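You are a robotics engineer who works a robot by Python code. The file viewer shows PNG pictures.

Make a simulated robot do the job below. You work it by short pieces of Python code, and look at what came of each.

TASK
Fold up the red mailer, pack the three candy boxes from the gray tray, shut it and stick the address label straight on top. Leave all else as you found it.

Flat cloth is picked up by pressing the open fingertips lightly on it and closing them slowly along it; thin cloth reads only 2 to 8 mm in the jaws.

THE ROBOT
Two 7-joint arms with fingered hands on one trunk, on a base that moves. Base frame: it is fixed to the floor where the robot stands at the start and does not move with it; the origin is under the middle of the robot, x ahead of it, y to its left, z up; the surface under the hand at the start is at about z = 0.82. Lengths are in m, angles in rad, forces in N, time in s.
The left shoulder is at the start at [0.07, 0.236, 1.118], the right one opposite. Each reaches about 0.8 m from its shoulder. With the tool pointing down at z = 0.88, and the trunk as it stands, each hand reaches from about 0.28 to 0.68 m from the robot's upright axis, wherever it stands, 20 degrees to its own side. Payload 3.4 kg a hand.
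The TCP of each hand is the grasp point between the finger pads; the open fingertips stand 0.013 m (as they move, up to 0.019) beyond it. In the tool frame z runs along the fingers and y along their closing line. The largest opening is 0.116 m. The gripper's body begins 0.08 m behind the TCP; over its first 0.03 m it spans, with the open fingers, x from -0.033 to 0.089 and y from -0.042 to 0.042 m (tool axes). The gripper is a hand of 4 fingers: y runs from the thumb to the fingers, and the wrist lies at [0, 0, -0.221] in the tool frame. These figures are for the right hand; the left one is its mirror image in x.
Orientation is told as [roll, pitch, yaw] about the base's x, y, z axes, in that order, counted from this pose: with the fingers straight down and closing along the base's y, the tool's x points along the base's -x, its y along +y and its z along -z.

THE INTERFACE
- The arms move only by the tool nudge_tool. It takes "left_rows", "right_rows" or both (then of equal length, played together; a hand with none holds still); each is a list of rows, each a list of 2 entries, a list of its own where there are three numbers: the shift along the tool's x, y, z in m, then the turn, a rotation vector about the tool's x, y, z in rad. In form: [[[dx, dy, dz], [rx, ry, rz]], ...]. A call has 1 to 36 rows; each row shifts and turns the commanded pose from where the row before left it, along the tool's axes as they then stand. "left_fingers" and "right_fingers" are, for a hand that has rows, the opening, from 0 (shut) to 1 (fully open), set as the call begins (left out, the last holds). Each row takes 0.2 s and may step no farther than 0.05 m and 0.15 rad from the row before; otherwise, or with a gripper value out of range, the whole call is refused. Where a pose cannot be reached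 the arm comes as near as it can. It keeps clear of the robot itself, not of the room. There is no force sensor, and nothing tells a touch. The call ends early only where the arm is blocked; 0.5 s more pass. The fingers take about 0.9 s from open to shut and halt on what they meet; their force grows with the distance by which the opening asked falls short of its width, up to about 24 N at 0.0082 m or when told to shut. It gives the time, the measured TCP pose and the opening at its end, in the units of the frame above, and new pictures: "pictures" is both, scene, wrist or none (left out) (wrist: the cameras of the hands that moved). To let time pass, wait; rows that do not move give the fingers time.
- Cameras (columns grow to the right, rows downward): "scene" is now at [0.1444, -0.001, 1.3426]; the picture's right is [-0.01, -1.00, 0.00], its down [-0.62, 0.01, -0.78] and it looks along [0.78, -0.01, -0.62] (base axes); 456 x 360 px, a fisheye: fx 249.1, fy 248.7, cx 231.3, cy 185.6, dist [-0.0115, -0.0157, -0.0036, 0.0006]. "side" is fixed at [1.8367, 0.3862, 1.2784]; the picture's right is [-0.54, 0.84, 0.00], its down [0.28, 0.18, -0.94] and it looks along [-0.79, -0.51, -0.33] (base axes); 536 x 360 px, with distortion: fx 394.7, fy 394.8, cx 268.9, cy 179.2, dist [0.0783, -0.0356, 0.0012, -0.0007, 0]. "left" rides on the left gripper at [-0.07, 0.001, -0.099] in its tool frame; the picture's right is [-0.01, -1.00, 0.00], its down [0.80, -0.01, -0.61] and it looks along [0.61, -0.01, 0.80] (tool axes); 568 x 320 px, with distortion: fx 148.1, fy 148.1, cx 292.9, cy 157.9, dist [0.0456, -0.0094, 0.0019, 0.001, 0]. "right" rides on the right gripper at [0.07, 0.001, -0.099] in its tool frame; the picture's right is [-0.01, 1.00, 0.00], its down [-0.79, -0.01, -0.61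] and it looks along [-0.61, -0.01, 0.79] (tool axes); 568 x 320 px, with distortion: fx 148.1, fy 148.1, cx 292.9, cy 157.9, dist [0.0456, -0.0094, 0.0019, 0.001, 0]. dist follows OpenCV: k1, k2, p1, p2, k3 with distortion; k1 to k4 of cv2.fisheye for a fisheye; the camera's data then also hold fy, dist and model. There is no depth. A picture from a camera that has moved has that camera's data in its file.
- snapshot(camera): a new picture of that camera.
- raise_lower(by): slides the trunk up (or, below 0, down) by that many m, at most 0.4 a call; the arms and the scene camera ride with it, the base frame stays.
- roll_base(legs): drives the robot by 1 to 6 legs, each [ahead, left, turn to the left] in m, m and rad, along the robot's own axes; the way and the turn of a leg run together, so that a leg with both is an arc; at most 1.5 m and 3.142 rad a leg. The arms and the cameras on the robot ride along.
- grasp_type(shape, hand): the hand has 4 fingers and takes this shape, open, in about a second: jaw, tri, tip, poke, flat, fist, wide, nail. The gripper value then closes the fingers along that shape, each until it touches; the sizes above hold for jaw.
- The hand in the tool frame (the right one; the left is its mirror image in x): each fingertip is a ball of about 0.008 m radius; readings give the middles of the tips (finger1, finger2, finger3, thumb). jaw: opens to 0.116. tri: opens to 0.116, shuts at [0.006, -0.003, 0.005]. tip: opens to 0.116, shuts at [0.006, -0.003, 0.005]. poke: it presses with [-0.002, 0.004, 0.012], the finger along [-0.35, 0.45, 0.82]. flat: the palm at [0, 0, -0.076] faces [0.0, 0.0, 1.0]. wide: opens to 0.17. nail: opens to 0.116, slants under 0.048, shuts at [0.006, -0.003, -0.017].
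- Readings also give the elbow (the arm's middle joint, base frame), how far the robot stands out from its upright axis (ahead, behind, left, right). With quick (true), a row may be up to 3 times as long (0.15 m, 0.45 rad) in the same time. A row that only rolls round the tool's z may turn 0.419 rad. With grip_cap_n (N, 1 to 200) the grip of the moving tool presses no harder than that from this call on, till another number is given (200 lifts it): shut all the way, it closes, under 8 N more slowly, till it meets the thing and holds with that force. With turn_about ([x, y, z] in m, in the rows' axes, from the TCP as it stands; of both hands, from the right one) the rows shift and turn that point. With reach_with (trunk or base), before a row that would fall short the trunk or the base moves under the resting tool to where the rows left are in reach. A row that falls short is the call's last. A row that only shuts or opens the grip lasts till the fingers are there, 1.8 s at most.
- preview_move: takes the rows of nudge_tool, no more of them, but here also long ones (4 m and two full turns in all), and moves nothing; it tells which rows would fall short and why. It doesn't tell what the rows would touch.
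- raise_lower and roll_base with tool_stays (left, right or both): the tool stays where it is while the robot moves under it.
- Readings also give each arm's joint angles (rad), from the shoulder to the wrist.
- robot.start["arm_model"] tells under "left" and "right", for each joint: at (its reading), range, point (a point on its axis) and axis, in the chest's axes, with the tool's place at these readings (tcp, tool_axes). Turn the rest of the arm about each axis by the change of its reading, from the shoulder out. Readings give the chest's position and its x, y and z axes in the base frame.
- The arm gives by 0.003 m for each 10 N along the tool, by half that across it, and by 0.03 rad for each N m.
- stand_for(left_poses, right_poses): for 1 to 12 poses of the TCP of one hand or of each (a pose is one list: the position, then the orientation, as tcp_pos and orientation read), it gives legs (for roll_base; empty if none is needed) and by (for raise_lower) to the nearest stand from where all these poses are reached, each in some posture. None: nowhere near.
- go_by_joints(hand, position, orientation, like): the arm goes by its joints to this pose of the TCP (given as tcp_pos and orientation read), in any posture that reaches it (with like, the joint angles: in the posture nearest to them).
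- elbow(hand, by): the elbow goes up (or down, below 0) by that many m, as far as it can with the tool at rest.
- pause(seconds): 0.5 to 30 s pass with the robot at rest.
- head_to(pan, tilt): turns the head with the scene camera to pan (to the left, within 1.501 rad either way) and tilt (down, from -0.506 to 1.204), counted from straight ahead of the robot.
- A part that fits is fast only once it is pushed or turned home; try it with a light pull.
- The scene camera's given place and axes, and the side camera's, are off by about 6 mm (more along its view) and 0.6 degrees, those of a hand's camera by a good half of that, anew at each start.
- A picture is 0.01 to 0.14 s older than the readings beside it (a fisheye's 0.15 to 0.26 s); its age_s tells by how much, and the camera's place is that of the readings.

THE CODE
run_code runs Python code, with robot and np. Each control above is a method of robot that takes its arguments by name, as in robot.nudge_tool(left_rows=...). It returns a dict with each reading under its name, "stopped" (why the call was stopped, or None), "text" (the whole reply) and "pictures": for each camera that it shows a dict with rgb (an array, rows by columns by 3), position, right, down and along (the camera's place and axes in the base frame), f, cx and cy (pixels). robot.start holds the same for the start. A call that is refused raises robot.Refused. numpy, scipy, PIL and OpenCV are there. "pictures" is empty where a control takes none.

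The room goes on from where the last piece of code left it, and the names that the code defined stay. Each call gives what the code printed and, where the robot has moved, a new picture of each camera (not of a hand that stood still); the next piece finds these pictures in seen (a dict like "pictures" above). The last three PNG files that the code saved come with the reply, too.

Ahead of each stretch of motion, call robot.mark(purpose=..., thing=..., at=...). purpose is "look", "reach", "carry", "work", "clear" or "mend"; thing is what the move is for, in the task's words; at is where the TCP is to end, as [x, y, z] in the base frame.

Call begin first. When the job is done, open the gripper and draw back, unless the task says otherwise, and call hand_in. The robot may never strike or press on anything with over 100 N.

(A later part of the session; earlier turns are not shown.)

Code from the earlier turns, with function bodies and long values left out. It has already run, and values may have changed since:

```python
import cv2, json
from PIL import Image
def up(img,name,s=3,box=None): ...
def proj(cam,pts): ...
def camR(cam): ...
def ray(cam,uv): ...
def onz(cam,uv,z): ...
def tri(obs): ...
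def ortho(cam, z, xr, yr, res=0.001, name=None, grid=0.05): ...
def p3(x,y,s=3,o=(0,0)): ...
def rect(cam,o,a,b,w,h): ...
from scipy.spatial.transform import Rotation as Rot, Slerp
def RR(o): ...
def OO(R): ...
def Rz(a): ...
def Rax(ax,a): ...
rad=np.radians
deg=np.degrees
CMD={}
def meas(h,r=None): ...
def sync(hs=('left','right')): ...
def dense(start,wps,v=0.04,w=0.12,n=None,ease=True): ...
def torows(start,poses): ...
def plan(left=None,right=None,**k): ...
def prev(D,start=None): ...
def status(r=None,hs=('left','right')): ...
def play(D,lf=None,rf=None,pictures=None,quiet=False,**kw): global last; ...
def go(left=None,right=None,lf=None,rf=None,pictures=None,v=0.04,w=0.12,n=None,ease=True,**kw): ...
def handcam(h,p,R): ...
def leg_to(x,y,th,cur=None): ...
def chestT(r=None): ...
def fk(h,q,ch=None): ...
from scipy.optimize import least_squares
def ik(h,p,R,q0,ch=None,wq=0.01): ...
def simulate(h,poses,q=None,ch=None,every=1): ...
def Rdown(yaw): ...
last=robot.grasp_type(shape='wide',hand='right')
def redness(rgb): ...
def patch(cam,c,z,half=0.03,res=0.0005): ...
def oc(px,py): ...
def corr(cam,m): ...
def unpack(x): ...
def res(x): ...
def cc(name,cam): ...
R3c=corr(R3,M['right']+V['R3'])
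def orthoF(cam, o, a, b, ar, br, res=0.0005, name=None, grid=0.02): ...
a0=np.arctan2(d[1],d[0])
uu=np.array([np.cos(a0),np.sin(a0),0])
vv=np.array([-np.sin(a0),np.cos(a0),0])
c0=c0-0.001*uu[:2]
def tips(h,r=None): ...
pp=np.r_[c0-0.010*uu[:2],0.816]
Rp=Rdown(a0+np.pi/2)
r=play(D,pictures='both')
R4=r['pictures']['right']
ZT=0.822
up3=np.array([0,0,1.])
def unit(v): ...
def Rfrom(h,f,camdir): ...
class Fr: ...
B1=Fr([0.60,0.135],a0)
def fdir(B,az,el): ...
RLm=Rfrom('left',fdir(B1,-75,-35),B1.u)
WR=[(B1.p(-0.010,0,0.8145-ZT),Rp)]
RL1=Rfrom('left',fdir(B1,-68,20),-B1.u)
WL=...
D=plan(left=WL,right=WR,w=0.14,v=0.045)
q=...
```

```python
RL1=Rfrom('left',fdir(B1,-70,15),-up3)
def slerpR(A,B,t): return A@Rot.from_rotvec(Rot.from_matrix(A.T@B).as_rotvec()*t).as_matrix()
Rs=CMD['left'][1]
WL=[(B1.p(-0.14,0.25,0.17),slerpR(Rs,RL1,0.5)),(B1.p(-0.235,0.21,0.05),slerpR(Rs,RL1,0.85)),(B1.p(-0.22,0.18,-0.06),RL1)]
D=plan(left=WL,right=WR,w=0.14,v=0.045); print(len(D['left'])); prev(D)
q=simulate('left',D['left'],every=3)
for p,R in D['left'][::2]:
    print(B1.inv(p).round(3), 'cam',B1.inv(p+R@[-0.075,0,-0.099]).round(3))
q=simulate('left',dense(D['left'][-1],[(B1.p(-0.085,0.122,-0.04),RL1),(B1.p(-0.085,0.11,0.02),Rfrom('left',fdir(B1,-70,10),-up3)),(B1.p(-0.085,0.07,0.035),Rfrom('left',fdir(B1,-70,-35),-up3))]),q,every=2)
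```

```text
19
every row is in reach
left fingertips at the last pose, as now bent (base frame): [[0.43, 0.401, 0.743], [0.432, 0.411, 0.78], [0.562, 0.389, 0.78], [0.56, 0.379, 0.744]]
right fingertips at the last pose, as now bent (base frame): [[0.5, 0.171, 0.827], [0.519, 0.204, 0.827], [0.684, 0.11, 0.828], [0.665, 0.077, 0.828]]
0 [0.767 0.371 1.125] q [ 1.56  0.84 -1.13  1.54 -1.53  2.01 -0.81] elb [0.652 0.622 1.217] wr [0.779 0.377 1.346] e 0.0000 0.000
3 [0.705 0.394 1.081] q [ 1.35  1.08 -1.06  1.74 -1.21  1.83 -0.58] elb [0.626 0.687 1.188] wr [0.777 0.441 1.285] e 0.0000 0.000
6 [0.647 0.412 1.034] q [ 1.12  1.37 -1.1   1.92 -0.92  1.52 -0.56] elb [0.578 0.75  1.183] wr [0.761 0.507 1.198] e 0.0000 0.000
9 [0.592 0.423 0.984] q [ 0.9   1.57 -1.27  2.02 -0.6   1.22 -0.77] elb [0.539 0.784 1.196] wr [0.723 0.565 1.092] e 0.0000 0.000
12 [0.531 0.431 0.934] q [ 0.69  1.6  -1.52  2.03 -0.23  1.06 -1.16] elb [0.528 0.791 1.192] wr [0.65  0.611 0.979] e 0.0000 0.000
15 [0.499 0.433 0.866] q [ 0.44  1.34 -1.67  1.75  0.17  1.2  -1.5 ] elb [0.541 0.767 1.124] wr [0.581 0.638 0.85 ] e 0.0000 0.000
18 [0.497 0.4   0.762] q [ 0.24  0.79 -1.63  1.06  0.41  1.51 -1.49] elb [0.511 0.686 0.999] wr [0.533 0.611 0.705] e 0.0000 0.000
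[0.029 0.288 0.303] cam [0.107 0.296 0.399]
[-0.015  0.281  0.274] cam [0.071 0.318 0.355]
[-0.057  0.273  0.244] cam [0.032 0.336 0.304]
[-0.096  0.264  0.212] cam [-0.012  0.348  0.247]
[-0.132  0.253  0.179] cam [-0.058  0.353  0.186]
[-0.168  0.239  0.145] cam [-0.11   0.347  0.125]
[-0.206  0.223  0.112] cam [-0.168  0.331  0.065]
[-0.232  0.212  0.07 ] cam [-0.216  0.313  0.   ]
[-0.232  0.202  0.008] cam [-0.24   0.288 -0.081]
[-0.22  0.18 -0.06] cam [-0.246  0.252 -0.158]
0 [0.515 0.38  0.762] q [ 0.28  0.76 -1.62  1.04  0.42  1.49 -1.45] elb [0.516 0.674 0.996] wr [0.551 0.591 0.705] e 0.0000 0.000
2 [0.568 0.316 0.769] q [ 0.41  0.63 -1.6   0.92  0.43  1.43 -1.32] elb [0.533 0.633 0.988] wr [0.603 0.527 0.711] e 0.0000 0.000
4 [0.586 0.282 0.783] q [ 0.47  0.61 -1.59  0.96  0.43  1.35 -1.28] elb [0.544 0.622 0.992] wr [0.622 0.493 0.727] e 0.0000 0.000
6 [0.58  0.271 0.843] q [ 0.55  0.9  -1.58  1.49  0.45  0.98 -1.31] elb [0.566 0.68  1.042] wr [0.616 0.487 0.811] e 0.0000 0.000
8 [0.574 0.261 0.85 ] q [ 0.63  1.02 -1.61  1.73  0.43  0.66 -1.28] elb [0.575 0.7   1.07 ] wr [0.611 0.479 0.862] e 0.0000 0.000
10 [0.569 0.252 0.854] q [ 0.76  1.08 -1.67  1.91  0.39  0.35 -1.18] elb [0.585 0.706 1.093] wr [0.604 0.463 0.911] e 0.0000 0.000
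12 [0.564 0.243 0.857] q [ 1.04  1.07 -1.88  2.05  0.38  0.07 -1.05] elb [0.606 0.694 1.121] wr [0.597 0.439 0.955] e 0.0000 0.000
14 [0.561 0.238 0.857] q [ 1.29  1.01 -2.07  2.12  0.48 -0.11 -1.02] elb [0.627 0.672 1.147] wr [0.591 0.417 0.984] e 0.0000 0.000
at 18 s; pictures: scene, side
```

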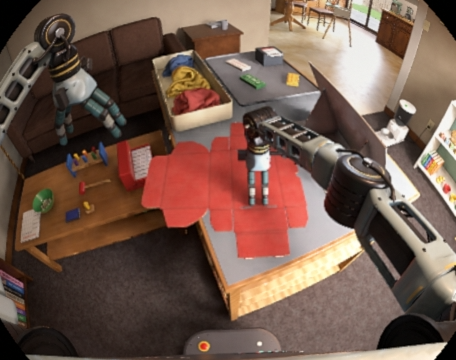

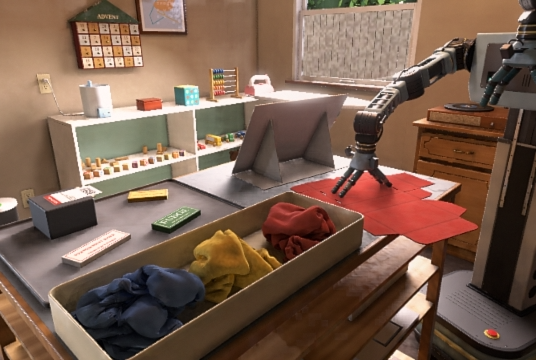

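```python
robot.mark(purpose='carry',thing='red mailer',at=WR[0][0].round(3).tolist())
DL=dense(CMD['left'],WL,w=0.14,v=0.045)
st=(np.r_[CMD['right'][0][:2],0.8145],Rp)
DR=[st]+dense(st,WR,n=len(DL)-3); DR+=[DR[-1]]*2
r=play({'left':DL,'right':DR},lf=0.0,pictures='both')
print(r['right_fingertips'],r['right_gripper_width']); print(tips('right').round(4)); print(r['left_fingertips'])
R5=r['pictures']['right']
_=orthoF(cc('right',R5),B1.c,B1.u,B1.v,(-0.28,0.28),(-0.16,0.36),0.0005,'a.png')
_=orthoF(cc('scene',r['pictures']['scene']),B1.c,B1.u,B1.v,(-0.28,0.28),(-0.16,0.36),0.0005,'b.png')
up(r['pictures']['left']['rgb'],'c.png',2)
```

```text
left [0.4977 0.3994 0.7609] rpy [ 3.137  1.306 -1.743] err mm [ 0.3 -0.7 -1.1] rad [-0.003  0.002 -0.001] w 0.0001 q [0.243, 0.766, -1.648, 1.026, 0.419, 1.532, -1.492] elb [0.5087, 0.6781, 0.9948]
right [0.5927 0.1416 0.8178] rpy [0.    0.003 1.055] err mm [1.4 1.7 3.3] rad [-0.003  0.001 -0.   ] w 0.1667 q [1.148, 0.318, -1.576, 1.477, -1.962, 1.401, 1.213] elb [0.3449, -0.0288, 1.0992]
t 23.3 stopped None base [0.2098, 0.38, -0.499] chest [0.2103, 0.3807, 1.2122]
[[0.019, 0.0938, -0.0118], [-0.0186, 0.0942, -0.0122], [-0.0185, -0.095, -0.0139], [0.018, -0.0912, -0.0124]] 0.1667
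[[0.5017 0.1714 0.8297]
 [0.5199 0.2043 0.8299]
 [0.6845 0.1109 0.8316]
 [0.6632 0.081  0.8303]]
[[-0.0191, 0.0075, 0.0039], [0.0188, 0.0055, 0.0033], [0.0186, -0.0039, 0.0031], [-0.0198, -0.0021, 0.0028]]
at 23 s; pictures: scene, right, left, side, a.png, b.png, c.png
```

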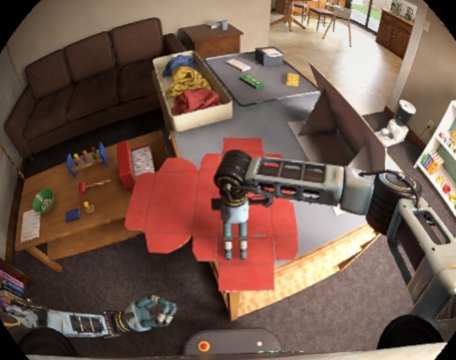

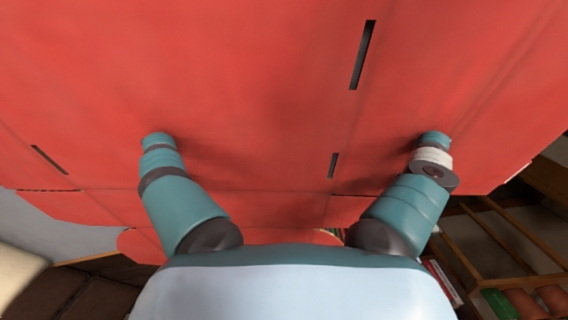

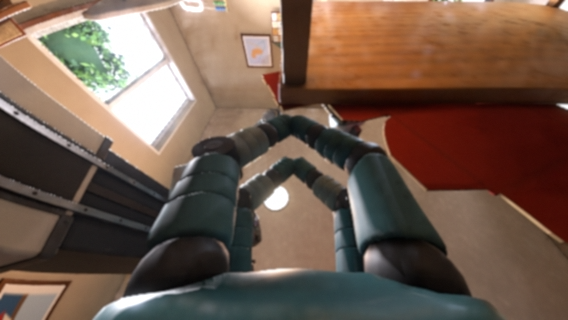

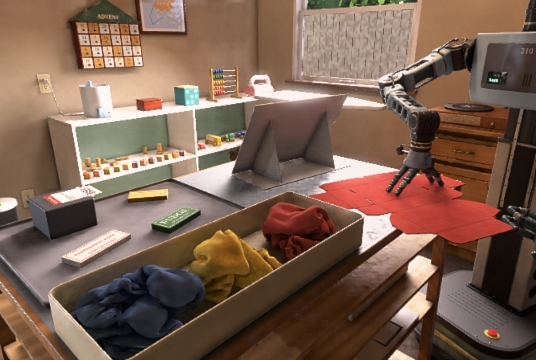

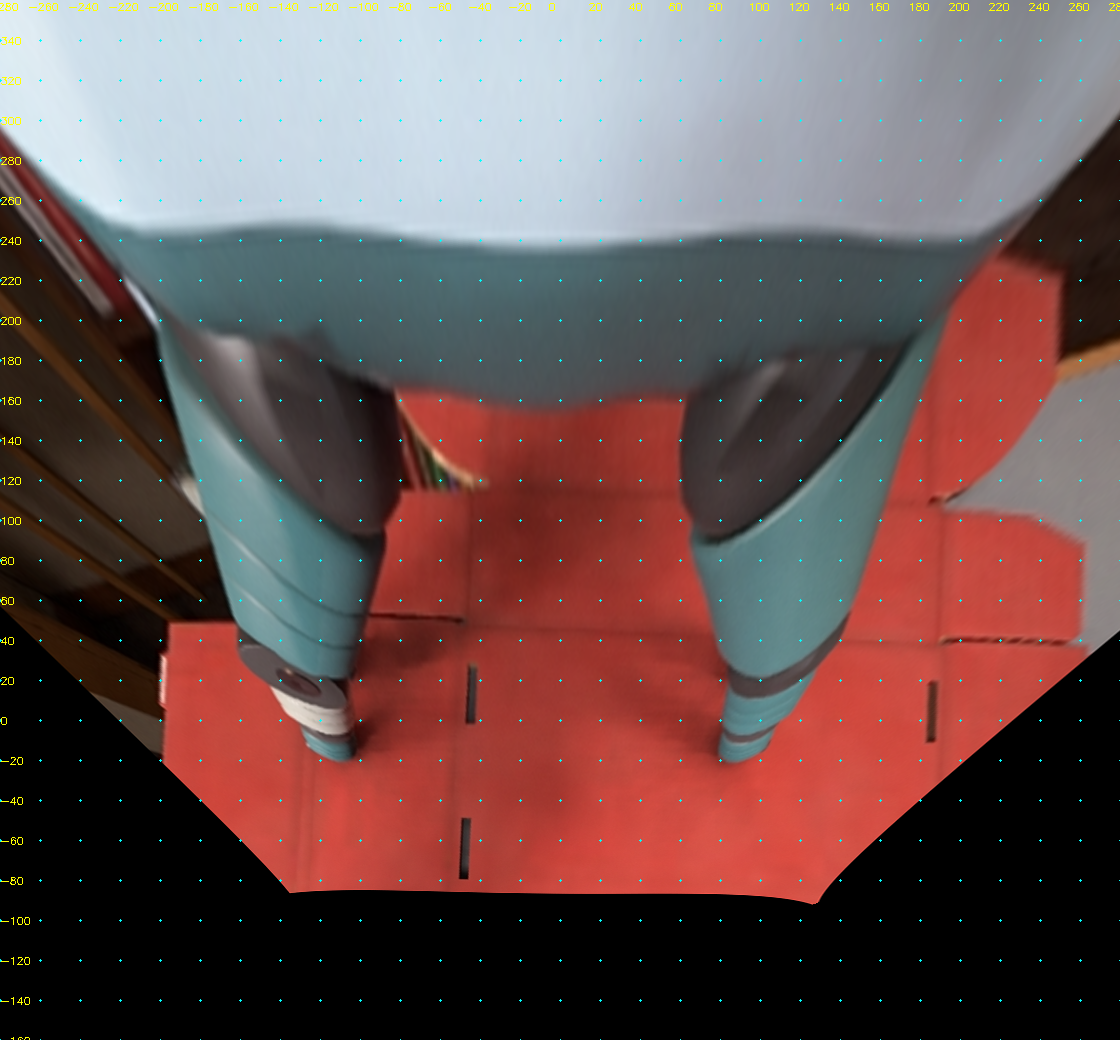

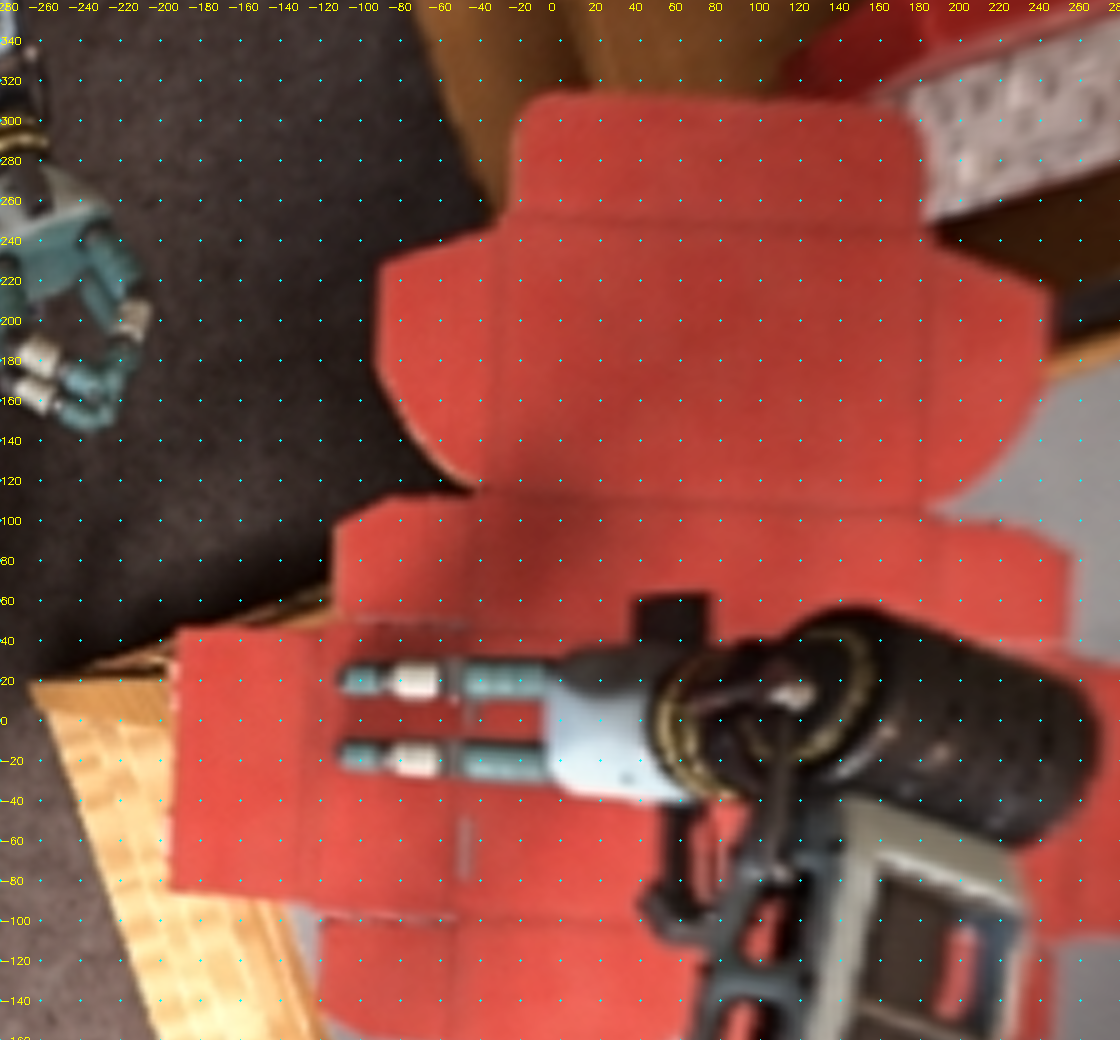

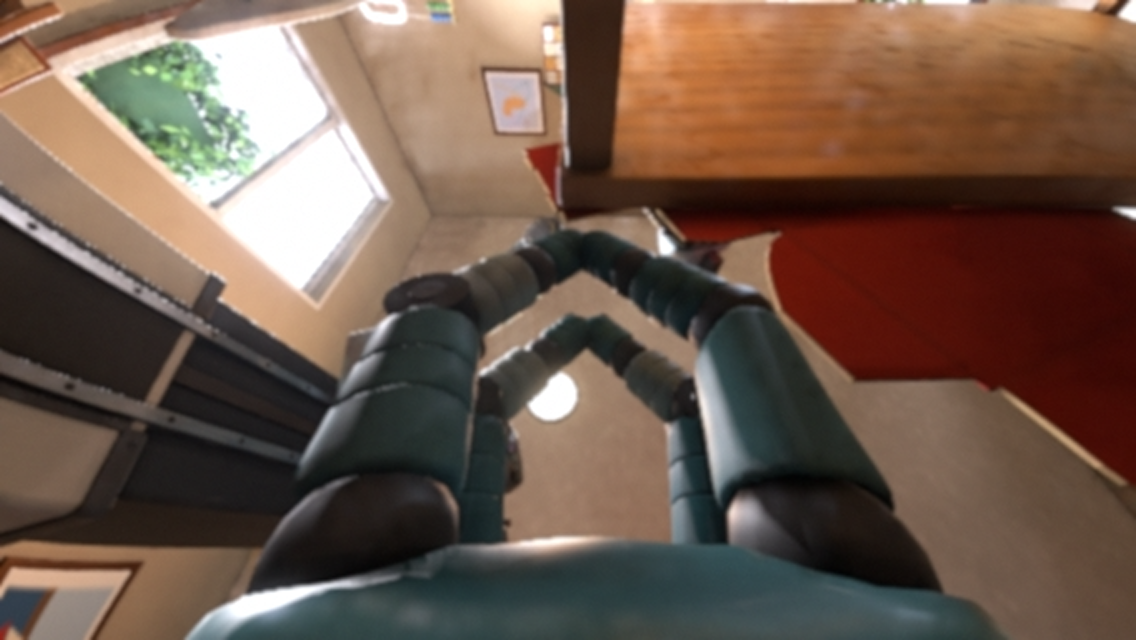

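```python
import matplotlib; matplotlib.use('Agg'); import matplotlib.pyplot as plt
def profile(cam,B,axis,rng,other,res=0.0002):
    t=np.arange(rng[0],rng[1],res); o=np.linspace(other[0],other[1],60); T,O=np.meshgrid(t,o)
    pts=B.p(np.stack([T,O,0*T],-1) if axis=='u' else np.stack([O,T,0*T],-1))
    uv=proj(cam,pts).astype(np.float32); im=cv2.remap(cam['rgb'].astype(np.float32),uv[...,0],uv[...,1],cv2.INTER_CUBIC)
    return t,im.mean(0)
B0c=Fr(c0,a0,0.8235)
from scipy.ndimage import gaussian_filter1d as gf
from scipy.signal import find_peaks
for nm,ax,rng,oth in (('side','u',(-0.27,0.27),(-0.02,0.02)),('ear','u',(-0.19,0.19),(0.08,0.12)),('earF','u',(-0.19,0.19),(-0.1,-0.08)),('lid','u',(-0.17,0.17),(0.2,0.25)),('slot','u',(-0.13,0.13),(-0.048,-0.028)),('v','v',(-0.1,0.35),(-0.08,0.08))):
    t,p=profile(R3c,B0c,ax,rng,oth); a=p[:,0]; d=gf(a,25)-gf(a,2); pk,_=find_peaks(d,prominence=2,height=1.5)
    print(nm,(t[pk]*1000).round(1))
```

```text
Traceback (most recent call last):
  File "code18", line 2, in <module>
    import matplotlib; matplotlib.use('Agg'); import matplotlib.pyplot as plt
    ^^^^^^^^^^^^^^^^^
ModuleNotFoundError: No module named 'matplotlib'
at 23 s; pictures: none, as the robot has not moved
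```

```python
def profile(cam,B,axis,rng,other,res=0.0002):
    t=np.arange(rng[0],rng[1],res); o=np.linspace(other[0],other[1],60); T,O=np.meshgrid(t,o)
    pts=B.p(np.stack([T,O,0*T],-1) if axis=='u' else np.stack([O,T,0*T],-1))
    uv=proj(cam,pts).astype(np.float32); im=cv2.remap(cam['rgb'].astype(np.float32),uv[...,0],uv[...,1],cv2.INTER_CUBIC)
    return t,im.mean(0)
B0c=Fr(c0,a0,0.8235)
from scipy.ndimage import gaussian_filter1d as gf
from scipy.signal import find_peaks
for nm,ax,rng,oth in (('side','u',(-0.27,0.27),(-0.02,0.02)),('ear','u',(-0.19,0.19),(0.08,0.12)),('earF','u',(-0.19,0.19),(-0.1,-0.08)),('lid','u',(-0.17,0.17),(0.2,0.25)),('slot','u',(-0.13,0.13),(-0.048,-0.028)),('v','v',(-0.1,0.35),(-0.08,0.08))):
    t,p=profile(R3c,B0c,ax,rng,oth); a=p[:,0]; d=gf(a,25)-gf(a,2); pk,_=find_peaks(d,prominence=2,height=1.5)
    print(nm,(t[pk]*1000).round(1))
up(R5['rgb'],'a.png',8,(310,0,400,190))
up(r['pictures']['left']['rgb'],'b.png',6,(340,80,568,250))
```

```text
side [-264.6 -195.2 -188.2 -120.   118.2  186.8  194. ]
ear [-116.4  114.6]
earF [-186.8 -162.8 -116.6  -49.8  115.2  139. ]
lid [-108.   106.8]
slot [-112.8  -83.2  114. ]
v [-72.8 -50.8  70.  138.2 278.4]
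at 23 s; pictures: a.png, b.png
```

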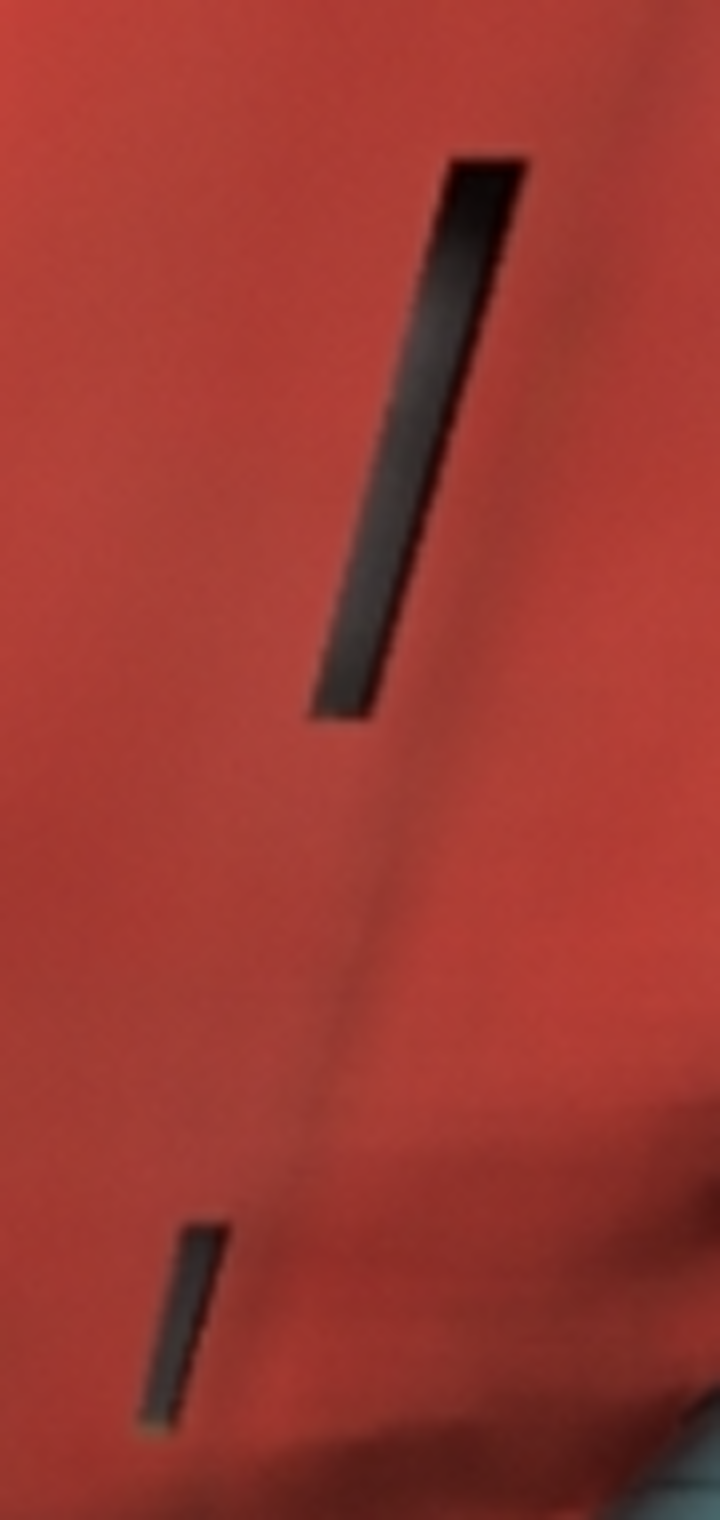

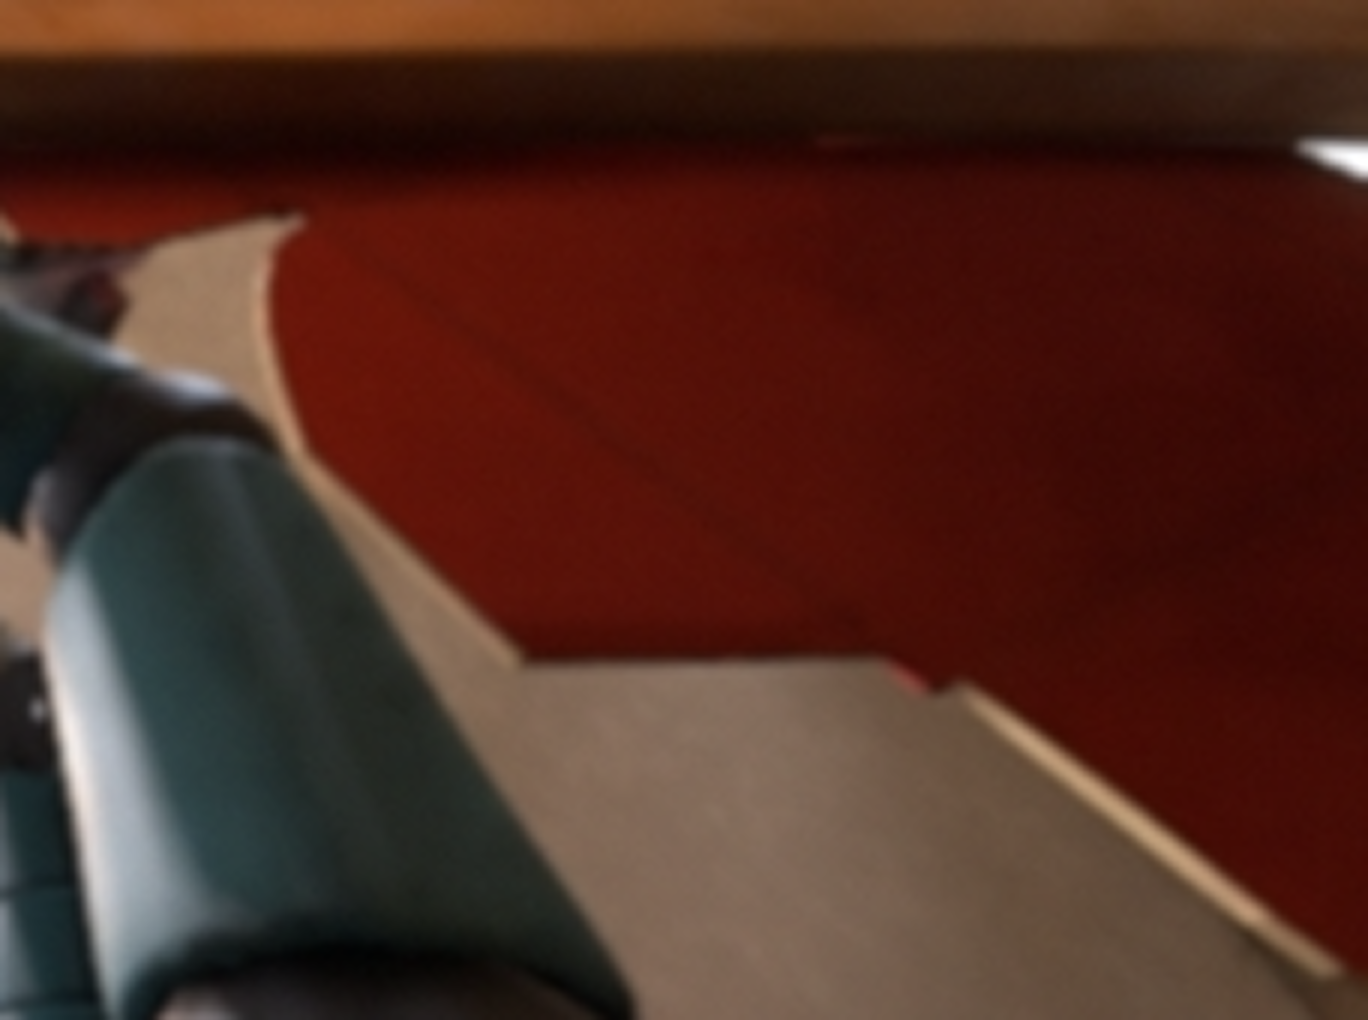

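```python
TH=0.003
def mir(P_): return [(-a,b) for a,b in P_]
earP=[(115.6,75),(183.5,76),(183.5,122),(160,134),(115.6,136.5)]
dustP=[(107.4,143),(118,145),(132,154),(150,175),(167.5,203),(167.5,253),(107.4,273)]
PAN={'floor':(None,None,None,[(-119.1,-71.4),(119.1,-71.4),(119.1,71.4),(-119.1,71.4)]),
 'back':('floor',(0,71.4),(1,0),[(-115.6,71.4),(115.6,71.4),(115.6,139.6),(-115.6,139.6)]),
 'front':('floor',(0,-71.4),(-1,0),[(-115.6,-71.4),(115.6,-71.4),(115.6,-140),(12,-140),(0,-129),(-12,-140),(-115.6,-140)]),
 'lid':('back',(0,139.6),(1,0),[(-107.4,139.6),(107.4,139.6),(107.4,279.8),(-107.4,279.8)]),
 'tuck':('lid',(0,279.8),(1,0),[(-104,279.8),(104,279.8),(104,323),(98,337),(84,343),(-84,343),(-98,337),(-104,323)])}
for s_,sg in (('R',1),('L',-1)):
    m=(lambda x:x) if sg>0 else mir
    PAN['eB'+s_]=('back',(sg*115.6,0),(0,-sg),m(earP))
    PAN['eF'+s_]=('front',(sg*115.6,0),(0,-sg),m([(a,-b) for a,b in earP]))
    PAN['d'+s_]=('lid',(sg*107.4,0),(0,-sg),m(dustP))
    PAN['o'+s_]=('floor',(sg*119.1,0),(0,-sg),m([(119.1,-72.5),(187.5,-72.5),(187.5,72.5),(119.1,72.5)]))
    PAN['s'+s_]=('o'+s_,(sg*187.5,0),(0,-sg),m([(187.5,-68.5),(194.6,-68.5),(194.6,68.5),(187.5,68.5)]))
    PAN['i'+s_]=('s'+s_,(sg*194.6,0),(0,-sg),m([(194.6,-68.5),(261,-65.5),(261,65.5),(194.6,68.5)]))
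def panelT(ang):
    T={'floor':(np.eye(3),np.array([0,0,-TH/2]))}
    for k,(par,o,ax,_) in PAN.items():
        if par is None: continue
        R,t=T[par]; o3=np.array([o[0],o[1],0])/1000; Ri=Rax([ax[0],ax[1],0],rad(ang.get(k,0)))
        T[k]=(R@Ri,t+R@(o3-Ri@o3))
    return T
def ppt(B,ang,k,u,v,w=0,T=None):
    R,t=(T or panelT(ang))[k]; return B.p(R@np.array([u,v,w])/1000+t)
def polys(B,ang,w=0):
    T=panelT(ang); return {k:B.p((np.c_[np.array(PAN[k][3]),np.full(len(PAN[k][3]),w)]/1000)@T[k][0].T+T[k][1]) for k in PAN}
def draw(im,cam,pts,s,o,col,closed=True):
    n=len(pts); L=np.concatenate([np.linspace(pts[i],pts[(i+1)%n],12) for i in range(n if closed else n-1)])
    uv=proj(cam,L); q=((uv-o+0.5)*s-0.5)
    for a,b,ua,ub in zip(q[:-1],q[1:],uv[:-1],uv[1:]):
        if ua[0]>-5e3 and ub[0]>-5e3: cv2.line(im,tuple((a*16).astype(int)),tuple((b*16).astype(int)),col,1,cv2.LINE_AA,4)
def overlay(cam,B,ang,name=None,s=None,box=None,only=None,extra=None,w=0,gam=1):
    H,W=cam['rgb'].shape[:2]; PL=polys(B,ang,w)
    if box is None:
        uv=proj(cam,np.concatenate(list(PL.values()))); uv=uv[uv[:,0]>-5e3]
        box=(int(max(0,uv[:,0].min()-15)),int(max(0,uv[:,1].min()-15)),int(min(W,uv[:,0].max()+15)),int(min(H,uv[:,1].max()+15)))
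    s=s or min(1500/(box[2]-box[0]),1000/(box[3]-box[1]))
    im=cv2.resize(cam['rgb'][box[1]:box[3],box[0]:box[2]],None,fx=s,fy=s,interpolation=cv2.INTER_CUBIC)
    if gam!=1: im=(255*(im/255.)**gam).astype(np.uint8)
    for k,pts in PL.items():
        if only is None or k in only: draw(im,cam,pts,s,np.array(box[:2]),(0,255,255))
    for pts in extra or []: draw(im,cam,np.array(pts),s,np.array(box[:2]),(255,255,0),False)
    if name: Image.fromarray(im).save(name)
    print(name,'box',box,'s',round(s,3))
    return im
def fitpts(obs,B,ang,free,fitB=True,w=1.5,verbose=True):
    """obs: (cam,panel,(u,v[,w]) mm,pixel)"""
    def un(x):
        b=Fr(x[:2],x[2],B.c[2]) if fitB else B; a=dict(ang); a.update({k:x[3+i]*100 for i,k in enumerate(free)}); return b,a
    x0=np.r_[B.c[:2],B.a,[ang.get(k,0)/100 for k in free]]
    def f(x):
        b,a=un(x); T=panelT(a)
        return np.r_[np.concatenate([proj(c,ppt(b,a,k,q[0],q[1],q[2] if len(q)>2 else w,T))-np.array(px) for c,k,q,px in obs]),(x-x0)*0.3]
    s=least_squares(f,x0,x_scale=0.01); b,a=un(s.x)
    if verbose: print('c',b.c.round(4),'a',round(deg(b.a),2),{k:round(a[k],1) for k in free},'res',s.fun[:2*len(obs)].reshape(-1,2).round(1).tolist())
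    return b,a
R5c=cc('right',R5); S5=cc('scene',r['pictures']['scene']); L5=cc('left',r['pictures']['left'])
def fromortho(cam,B,px,py,ar0=-0.28,br1=0.36,res=0.0005): return proj(cam,B.p(ar0+px*res,br1-py*res,0))
obs=[(R5c,'floor',(-112.5,-53),p3(490,158,8,(310,0))),(R5c,'floor',(-112.5,-23),p3(341,718,8,(310,0))),(R5c,'floor',(-112.5,23),p3(206,1222,8,(310,0))),(R5c,'floor',(112.5,23),fromortho(R5c,B1,931,742)),(R5c,'floor',(112.5,53),fromortho(R5c,B1,932,682))]
B2,_=fitpts(obs,Fr(B1.p(0.072,-0.028,0),a0),{},[])
TC=np.array([0.448,0.249,0.819]); TA=rad(-10.2)
tbl=[TC+Rz(TA)@[0,-0.75,0],TC,TC+Rz(TA)@[1.1,0,0]]
_=overlay(S5,B2,{},'a.png',extra=[tbl]);_=overlay(L5,B2,{},'b.png',extra=[tbl],box=(200,0,568,260),w=-1.5,gam=0.6);_=overlay(cc('side',seen['side']),B2,{},'c.png',extra=[tbl])
```

```text
c [0.6427 0.0745 0.822 ] a -32.29 {} res [[-1.3, 0.8], [-1.1, -0.6], [-0.5, -1.4], [2.5, -3.5], [1.7, -2.6]]
a.png box (109, 122, 312, 305) s 5.464
b.png box (200, 0, 568, 260) s 3.846
c.png box (291, 156, 528, 259) s 6.329
at 23 s; pictures: a.png, b.png, c.png
```

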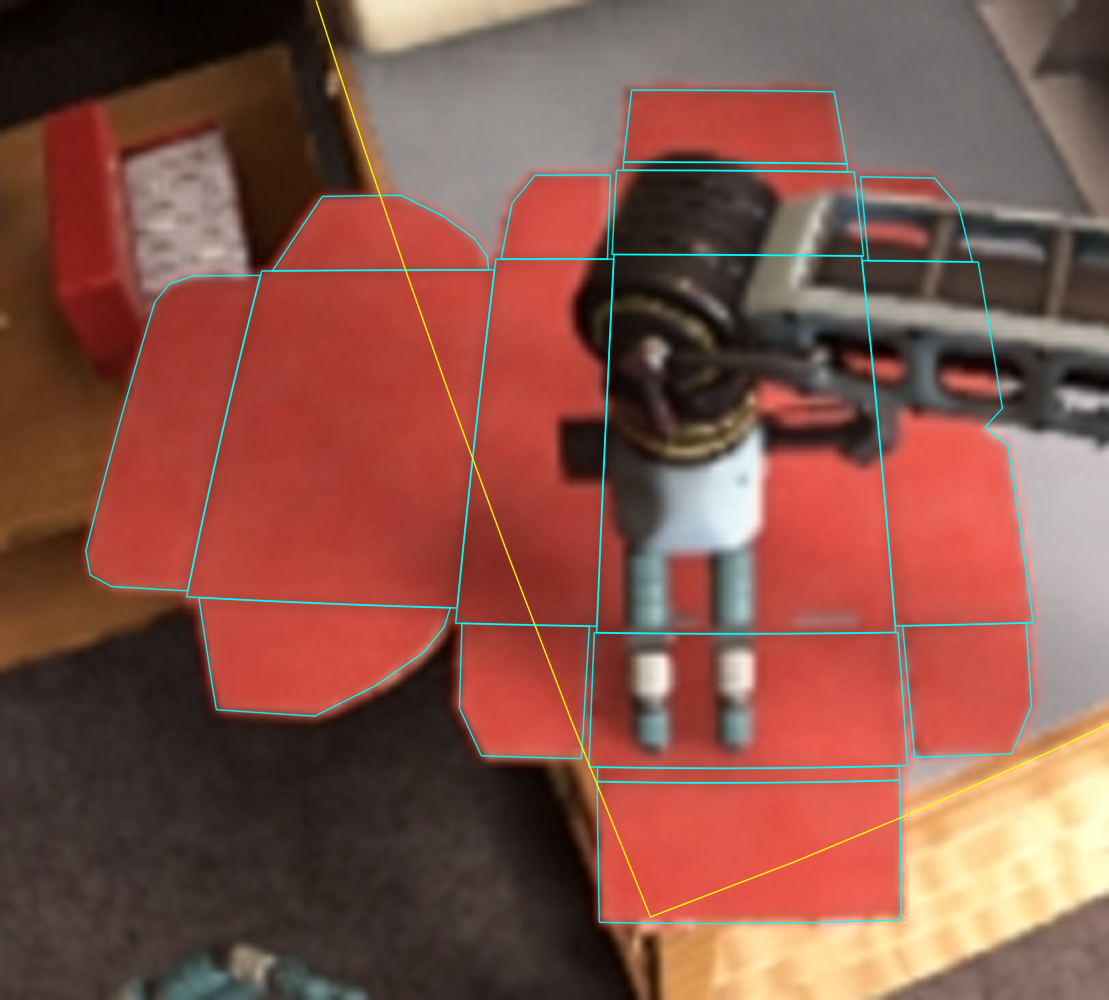

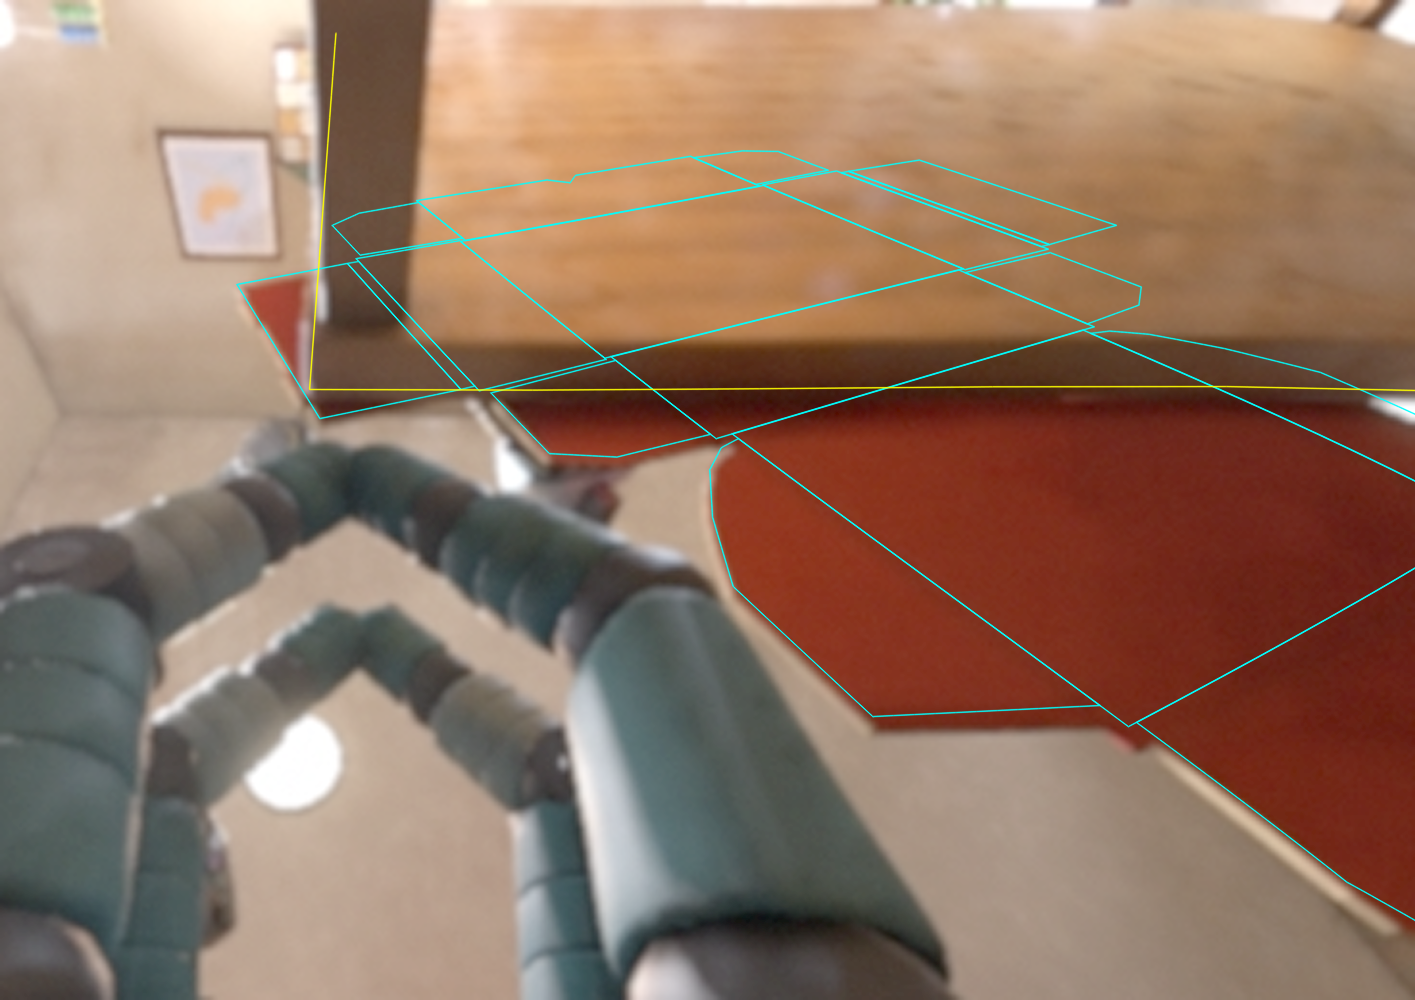

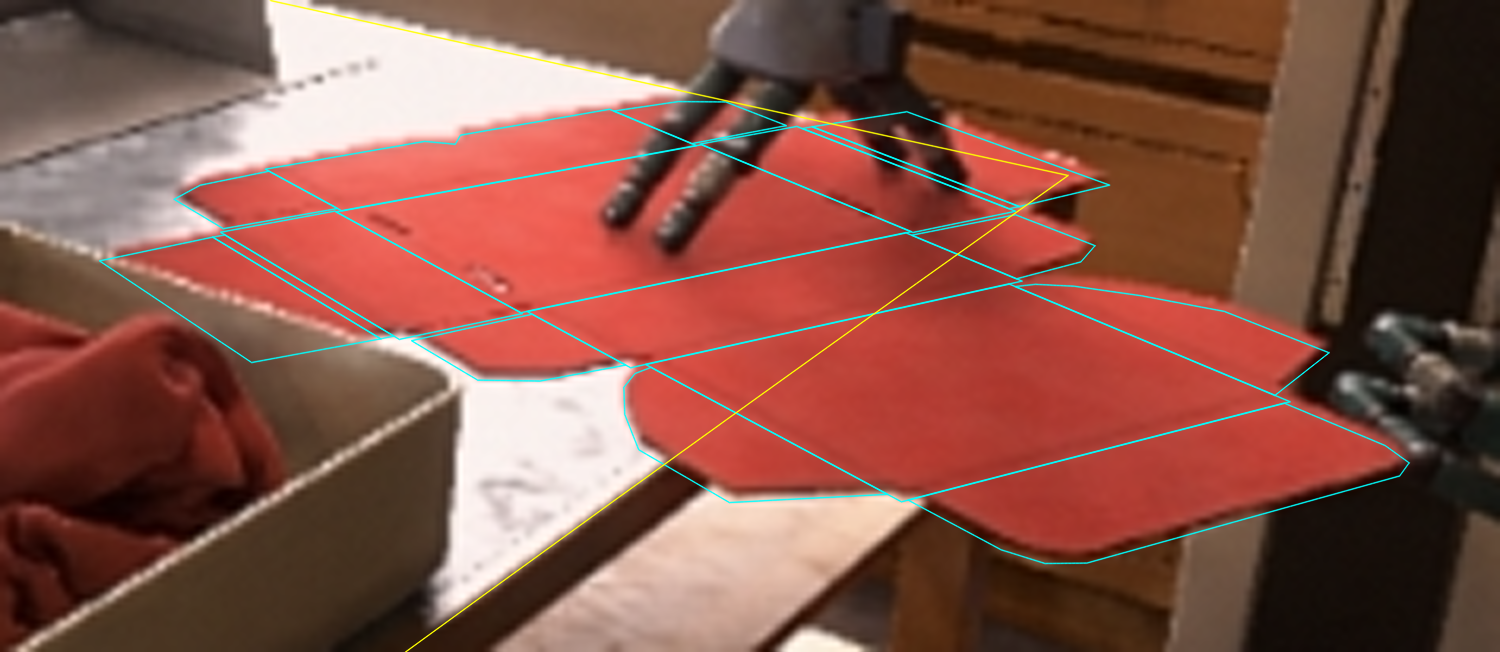

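```python
B2=Fr([0.6435,0.0760],rad(-32.2))
def tipTCP(R,tip,off): return np.array(tip)-R@np.array(off)
OFFL_up=np.array([0.0187,0.001,0.003])  # left hand: tool +x is up when the camera is below
def backpose(B,th,u=-0.098,r_=0.060,p=None,az=-70):
    p=10-0.4*max(th,0) if p is None else p
    R=Rfrom('left',fdir(B,az,p),-up3); t=rad(th)
    tip=B.p(u,0.0714+r_*np.cos(t)+0.0095*np.sin(t),-0.0015+r_*np.sin(t)-0.0095*np.cos(t))
    return tipTCP(R,tip,OFFL_up),R
p0,R0p=backpose(B2,0)
W=[(p0+B2.d(-0.02,0.012,-0.022),R0p),(p0+B2.d(0,0,-0.008),R0p)]
DL=dense(CMD['left'],W,v=0.035)+[backpose(B2,t) for t in (0,8,17,27,37,45)]
prev({'left':DL})
robot.mark(purpose='work',thing='red mailer: back wall',at=DL[-1][0].round(3).tolist())
r=play({'left':DL},pictures='both'); status(r,('right',))
def show(B,ang,cams=('scene','side'),r=None,**k):
    global CAM
    r=r or last; CAM={}
    for nm,fn in zip(cams,('a.png','b.png','c.png')):
        c=r['pictures'].get(nm) if r.get('pictures') else None
        if c is None:
            c=robot.snapshot(camera=nm)['pictures'][nm]
        CAM[nm]=cc(nm,c); overlay(CAM[nm],B,ang,fn,**k)
show(B2,{'back':45},('scene','side','left'))
```

```text
every row is in reach
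left fingertips at the last pose, as now bent (base frame): [[0.619, 0.236, 0.817], [0.62, 0.23, 0.855], [0.629, 0.228, 0.855], [0.628, 0.235, 0.818]]
left [0.6264 0.2375 0.8355] rpy [0.009 1.429 1.368] err mm [-0.6  2.  -2.6] rad [0.002 0.001 0.001] w 0.0001 q [0.84, 0.897, -1.733, 1.513, 0.342, 0.688, -1.059] elb [0.6053, 0.6576, 1.0743]
t 26.6 stopped None base [0.2098, 0.38, -0.499] chest [0.2122, 0.3813, 1.2104]
right [0.5931 0.1415 0.8182] rpy [-0.004 -0.003  1.056] err mm [1.8 1.6 3.7] rad [ 0.001 -0.005  0.001] w 0.1697 q [1.15, 0.325, -1.576, 1.492, -1.967, 1.4, 1.22] elb [0.3432, -0.028, 1.0981]
t 26.6 stopped None base [0.2098, 0.38, -0.499] chest [0.2122, 0.3813, 1.2104]
a.png box (110, 112, 312, 305) s 5.181
b.png box (291, 133, 513, 228) s 6.757
c.png box (33, 73, 540, 320) s 2.959
at 27 s; pictures: scene, left, side, a.png, b.png, c.png
```

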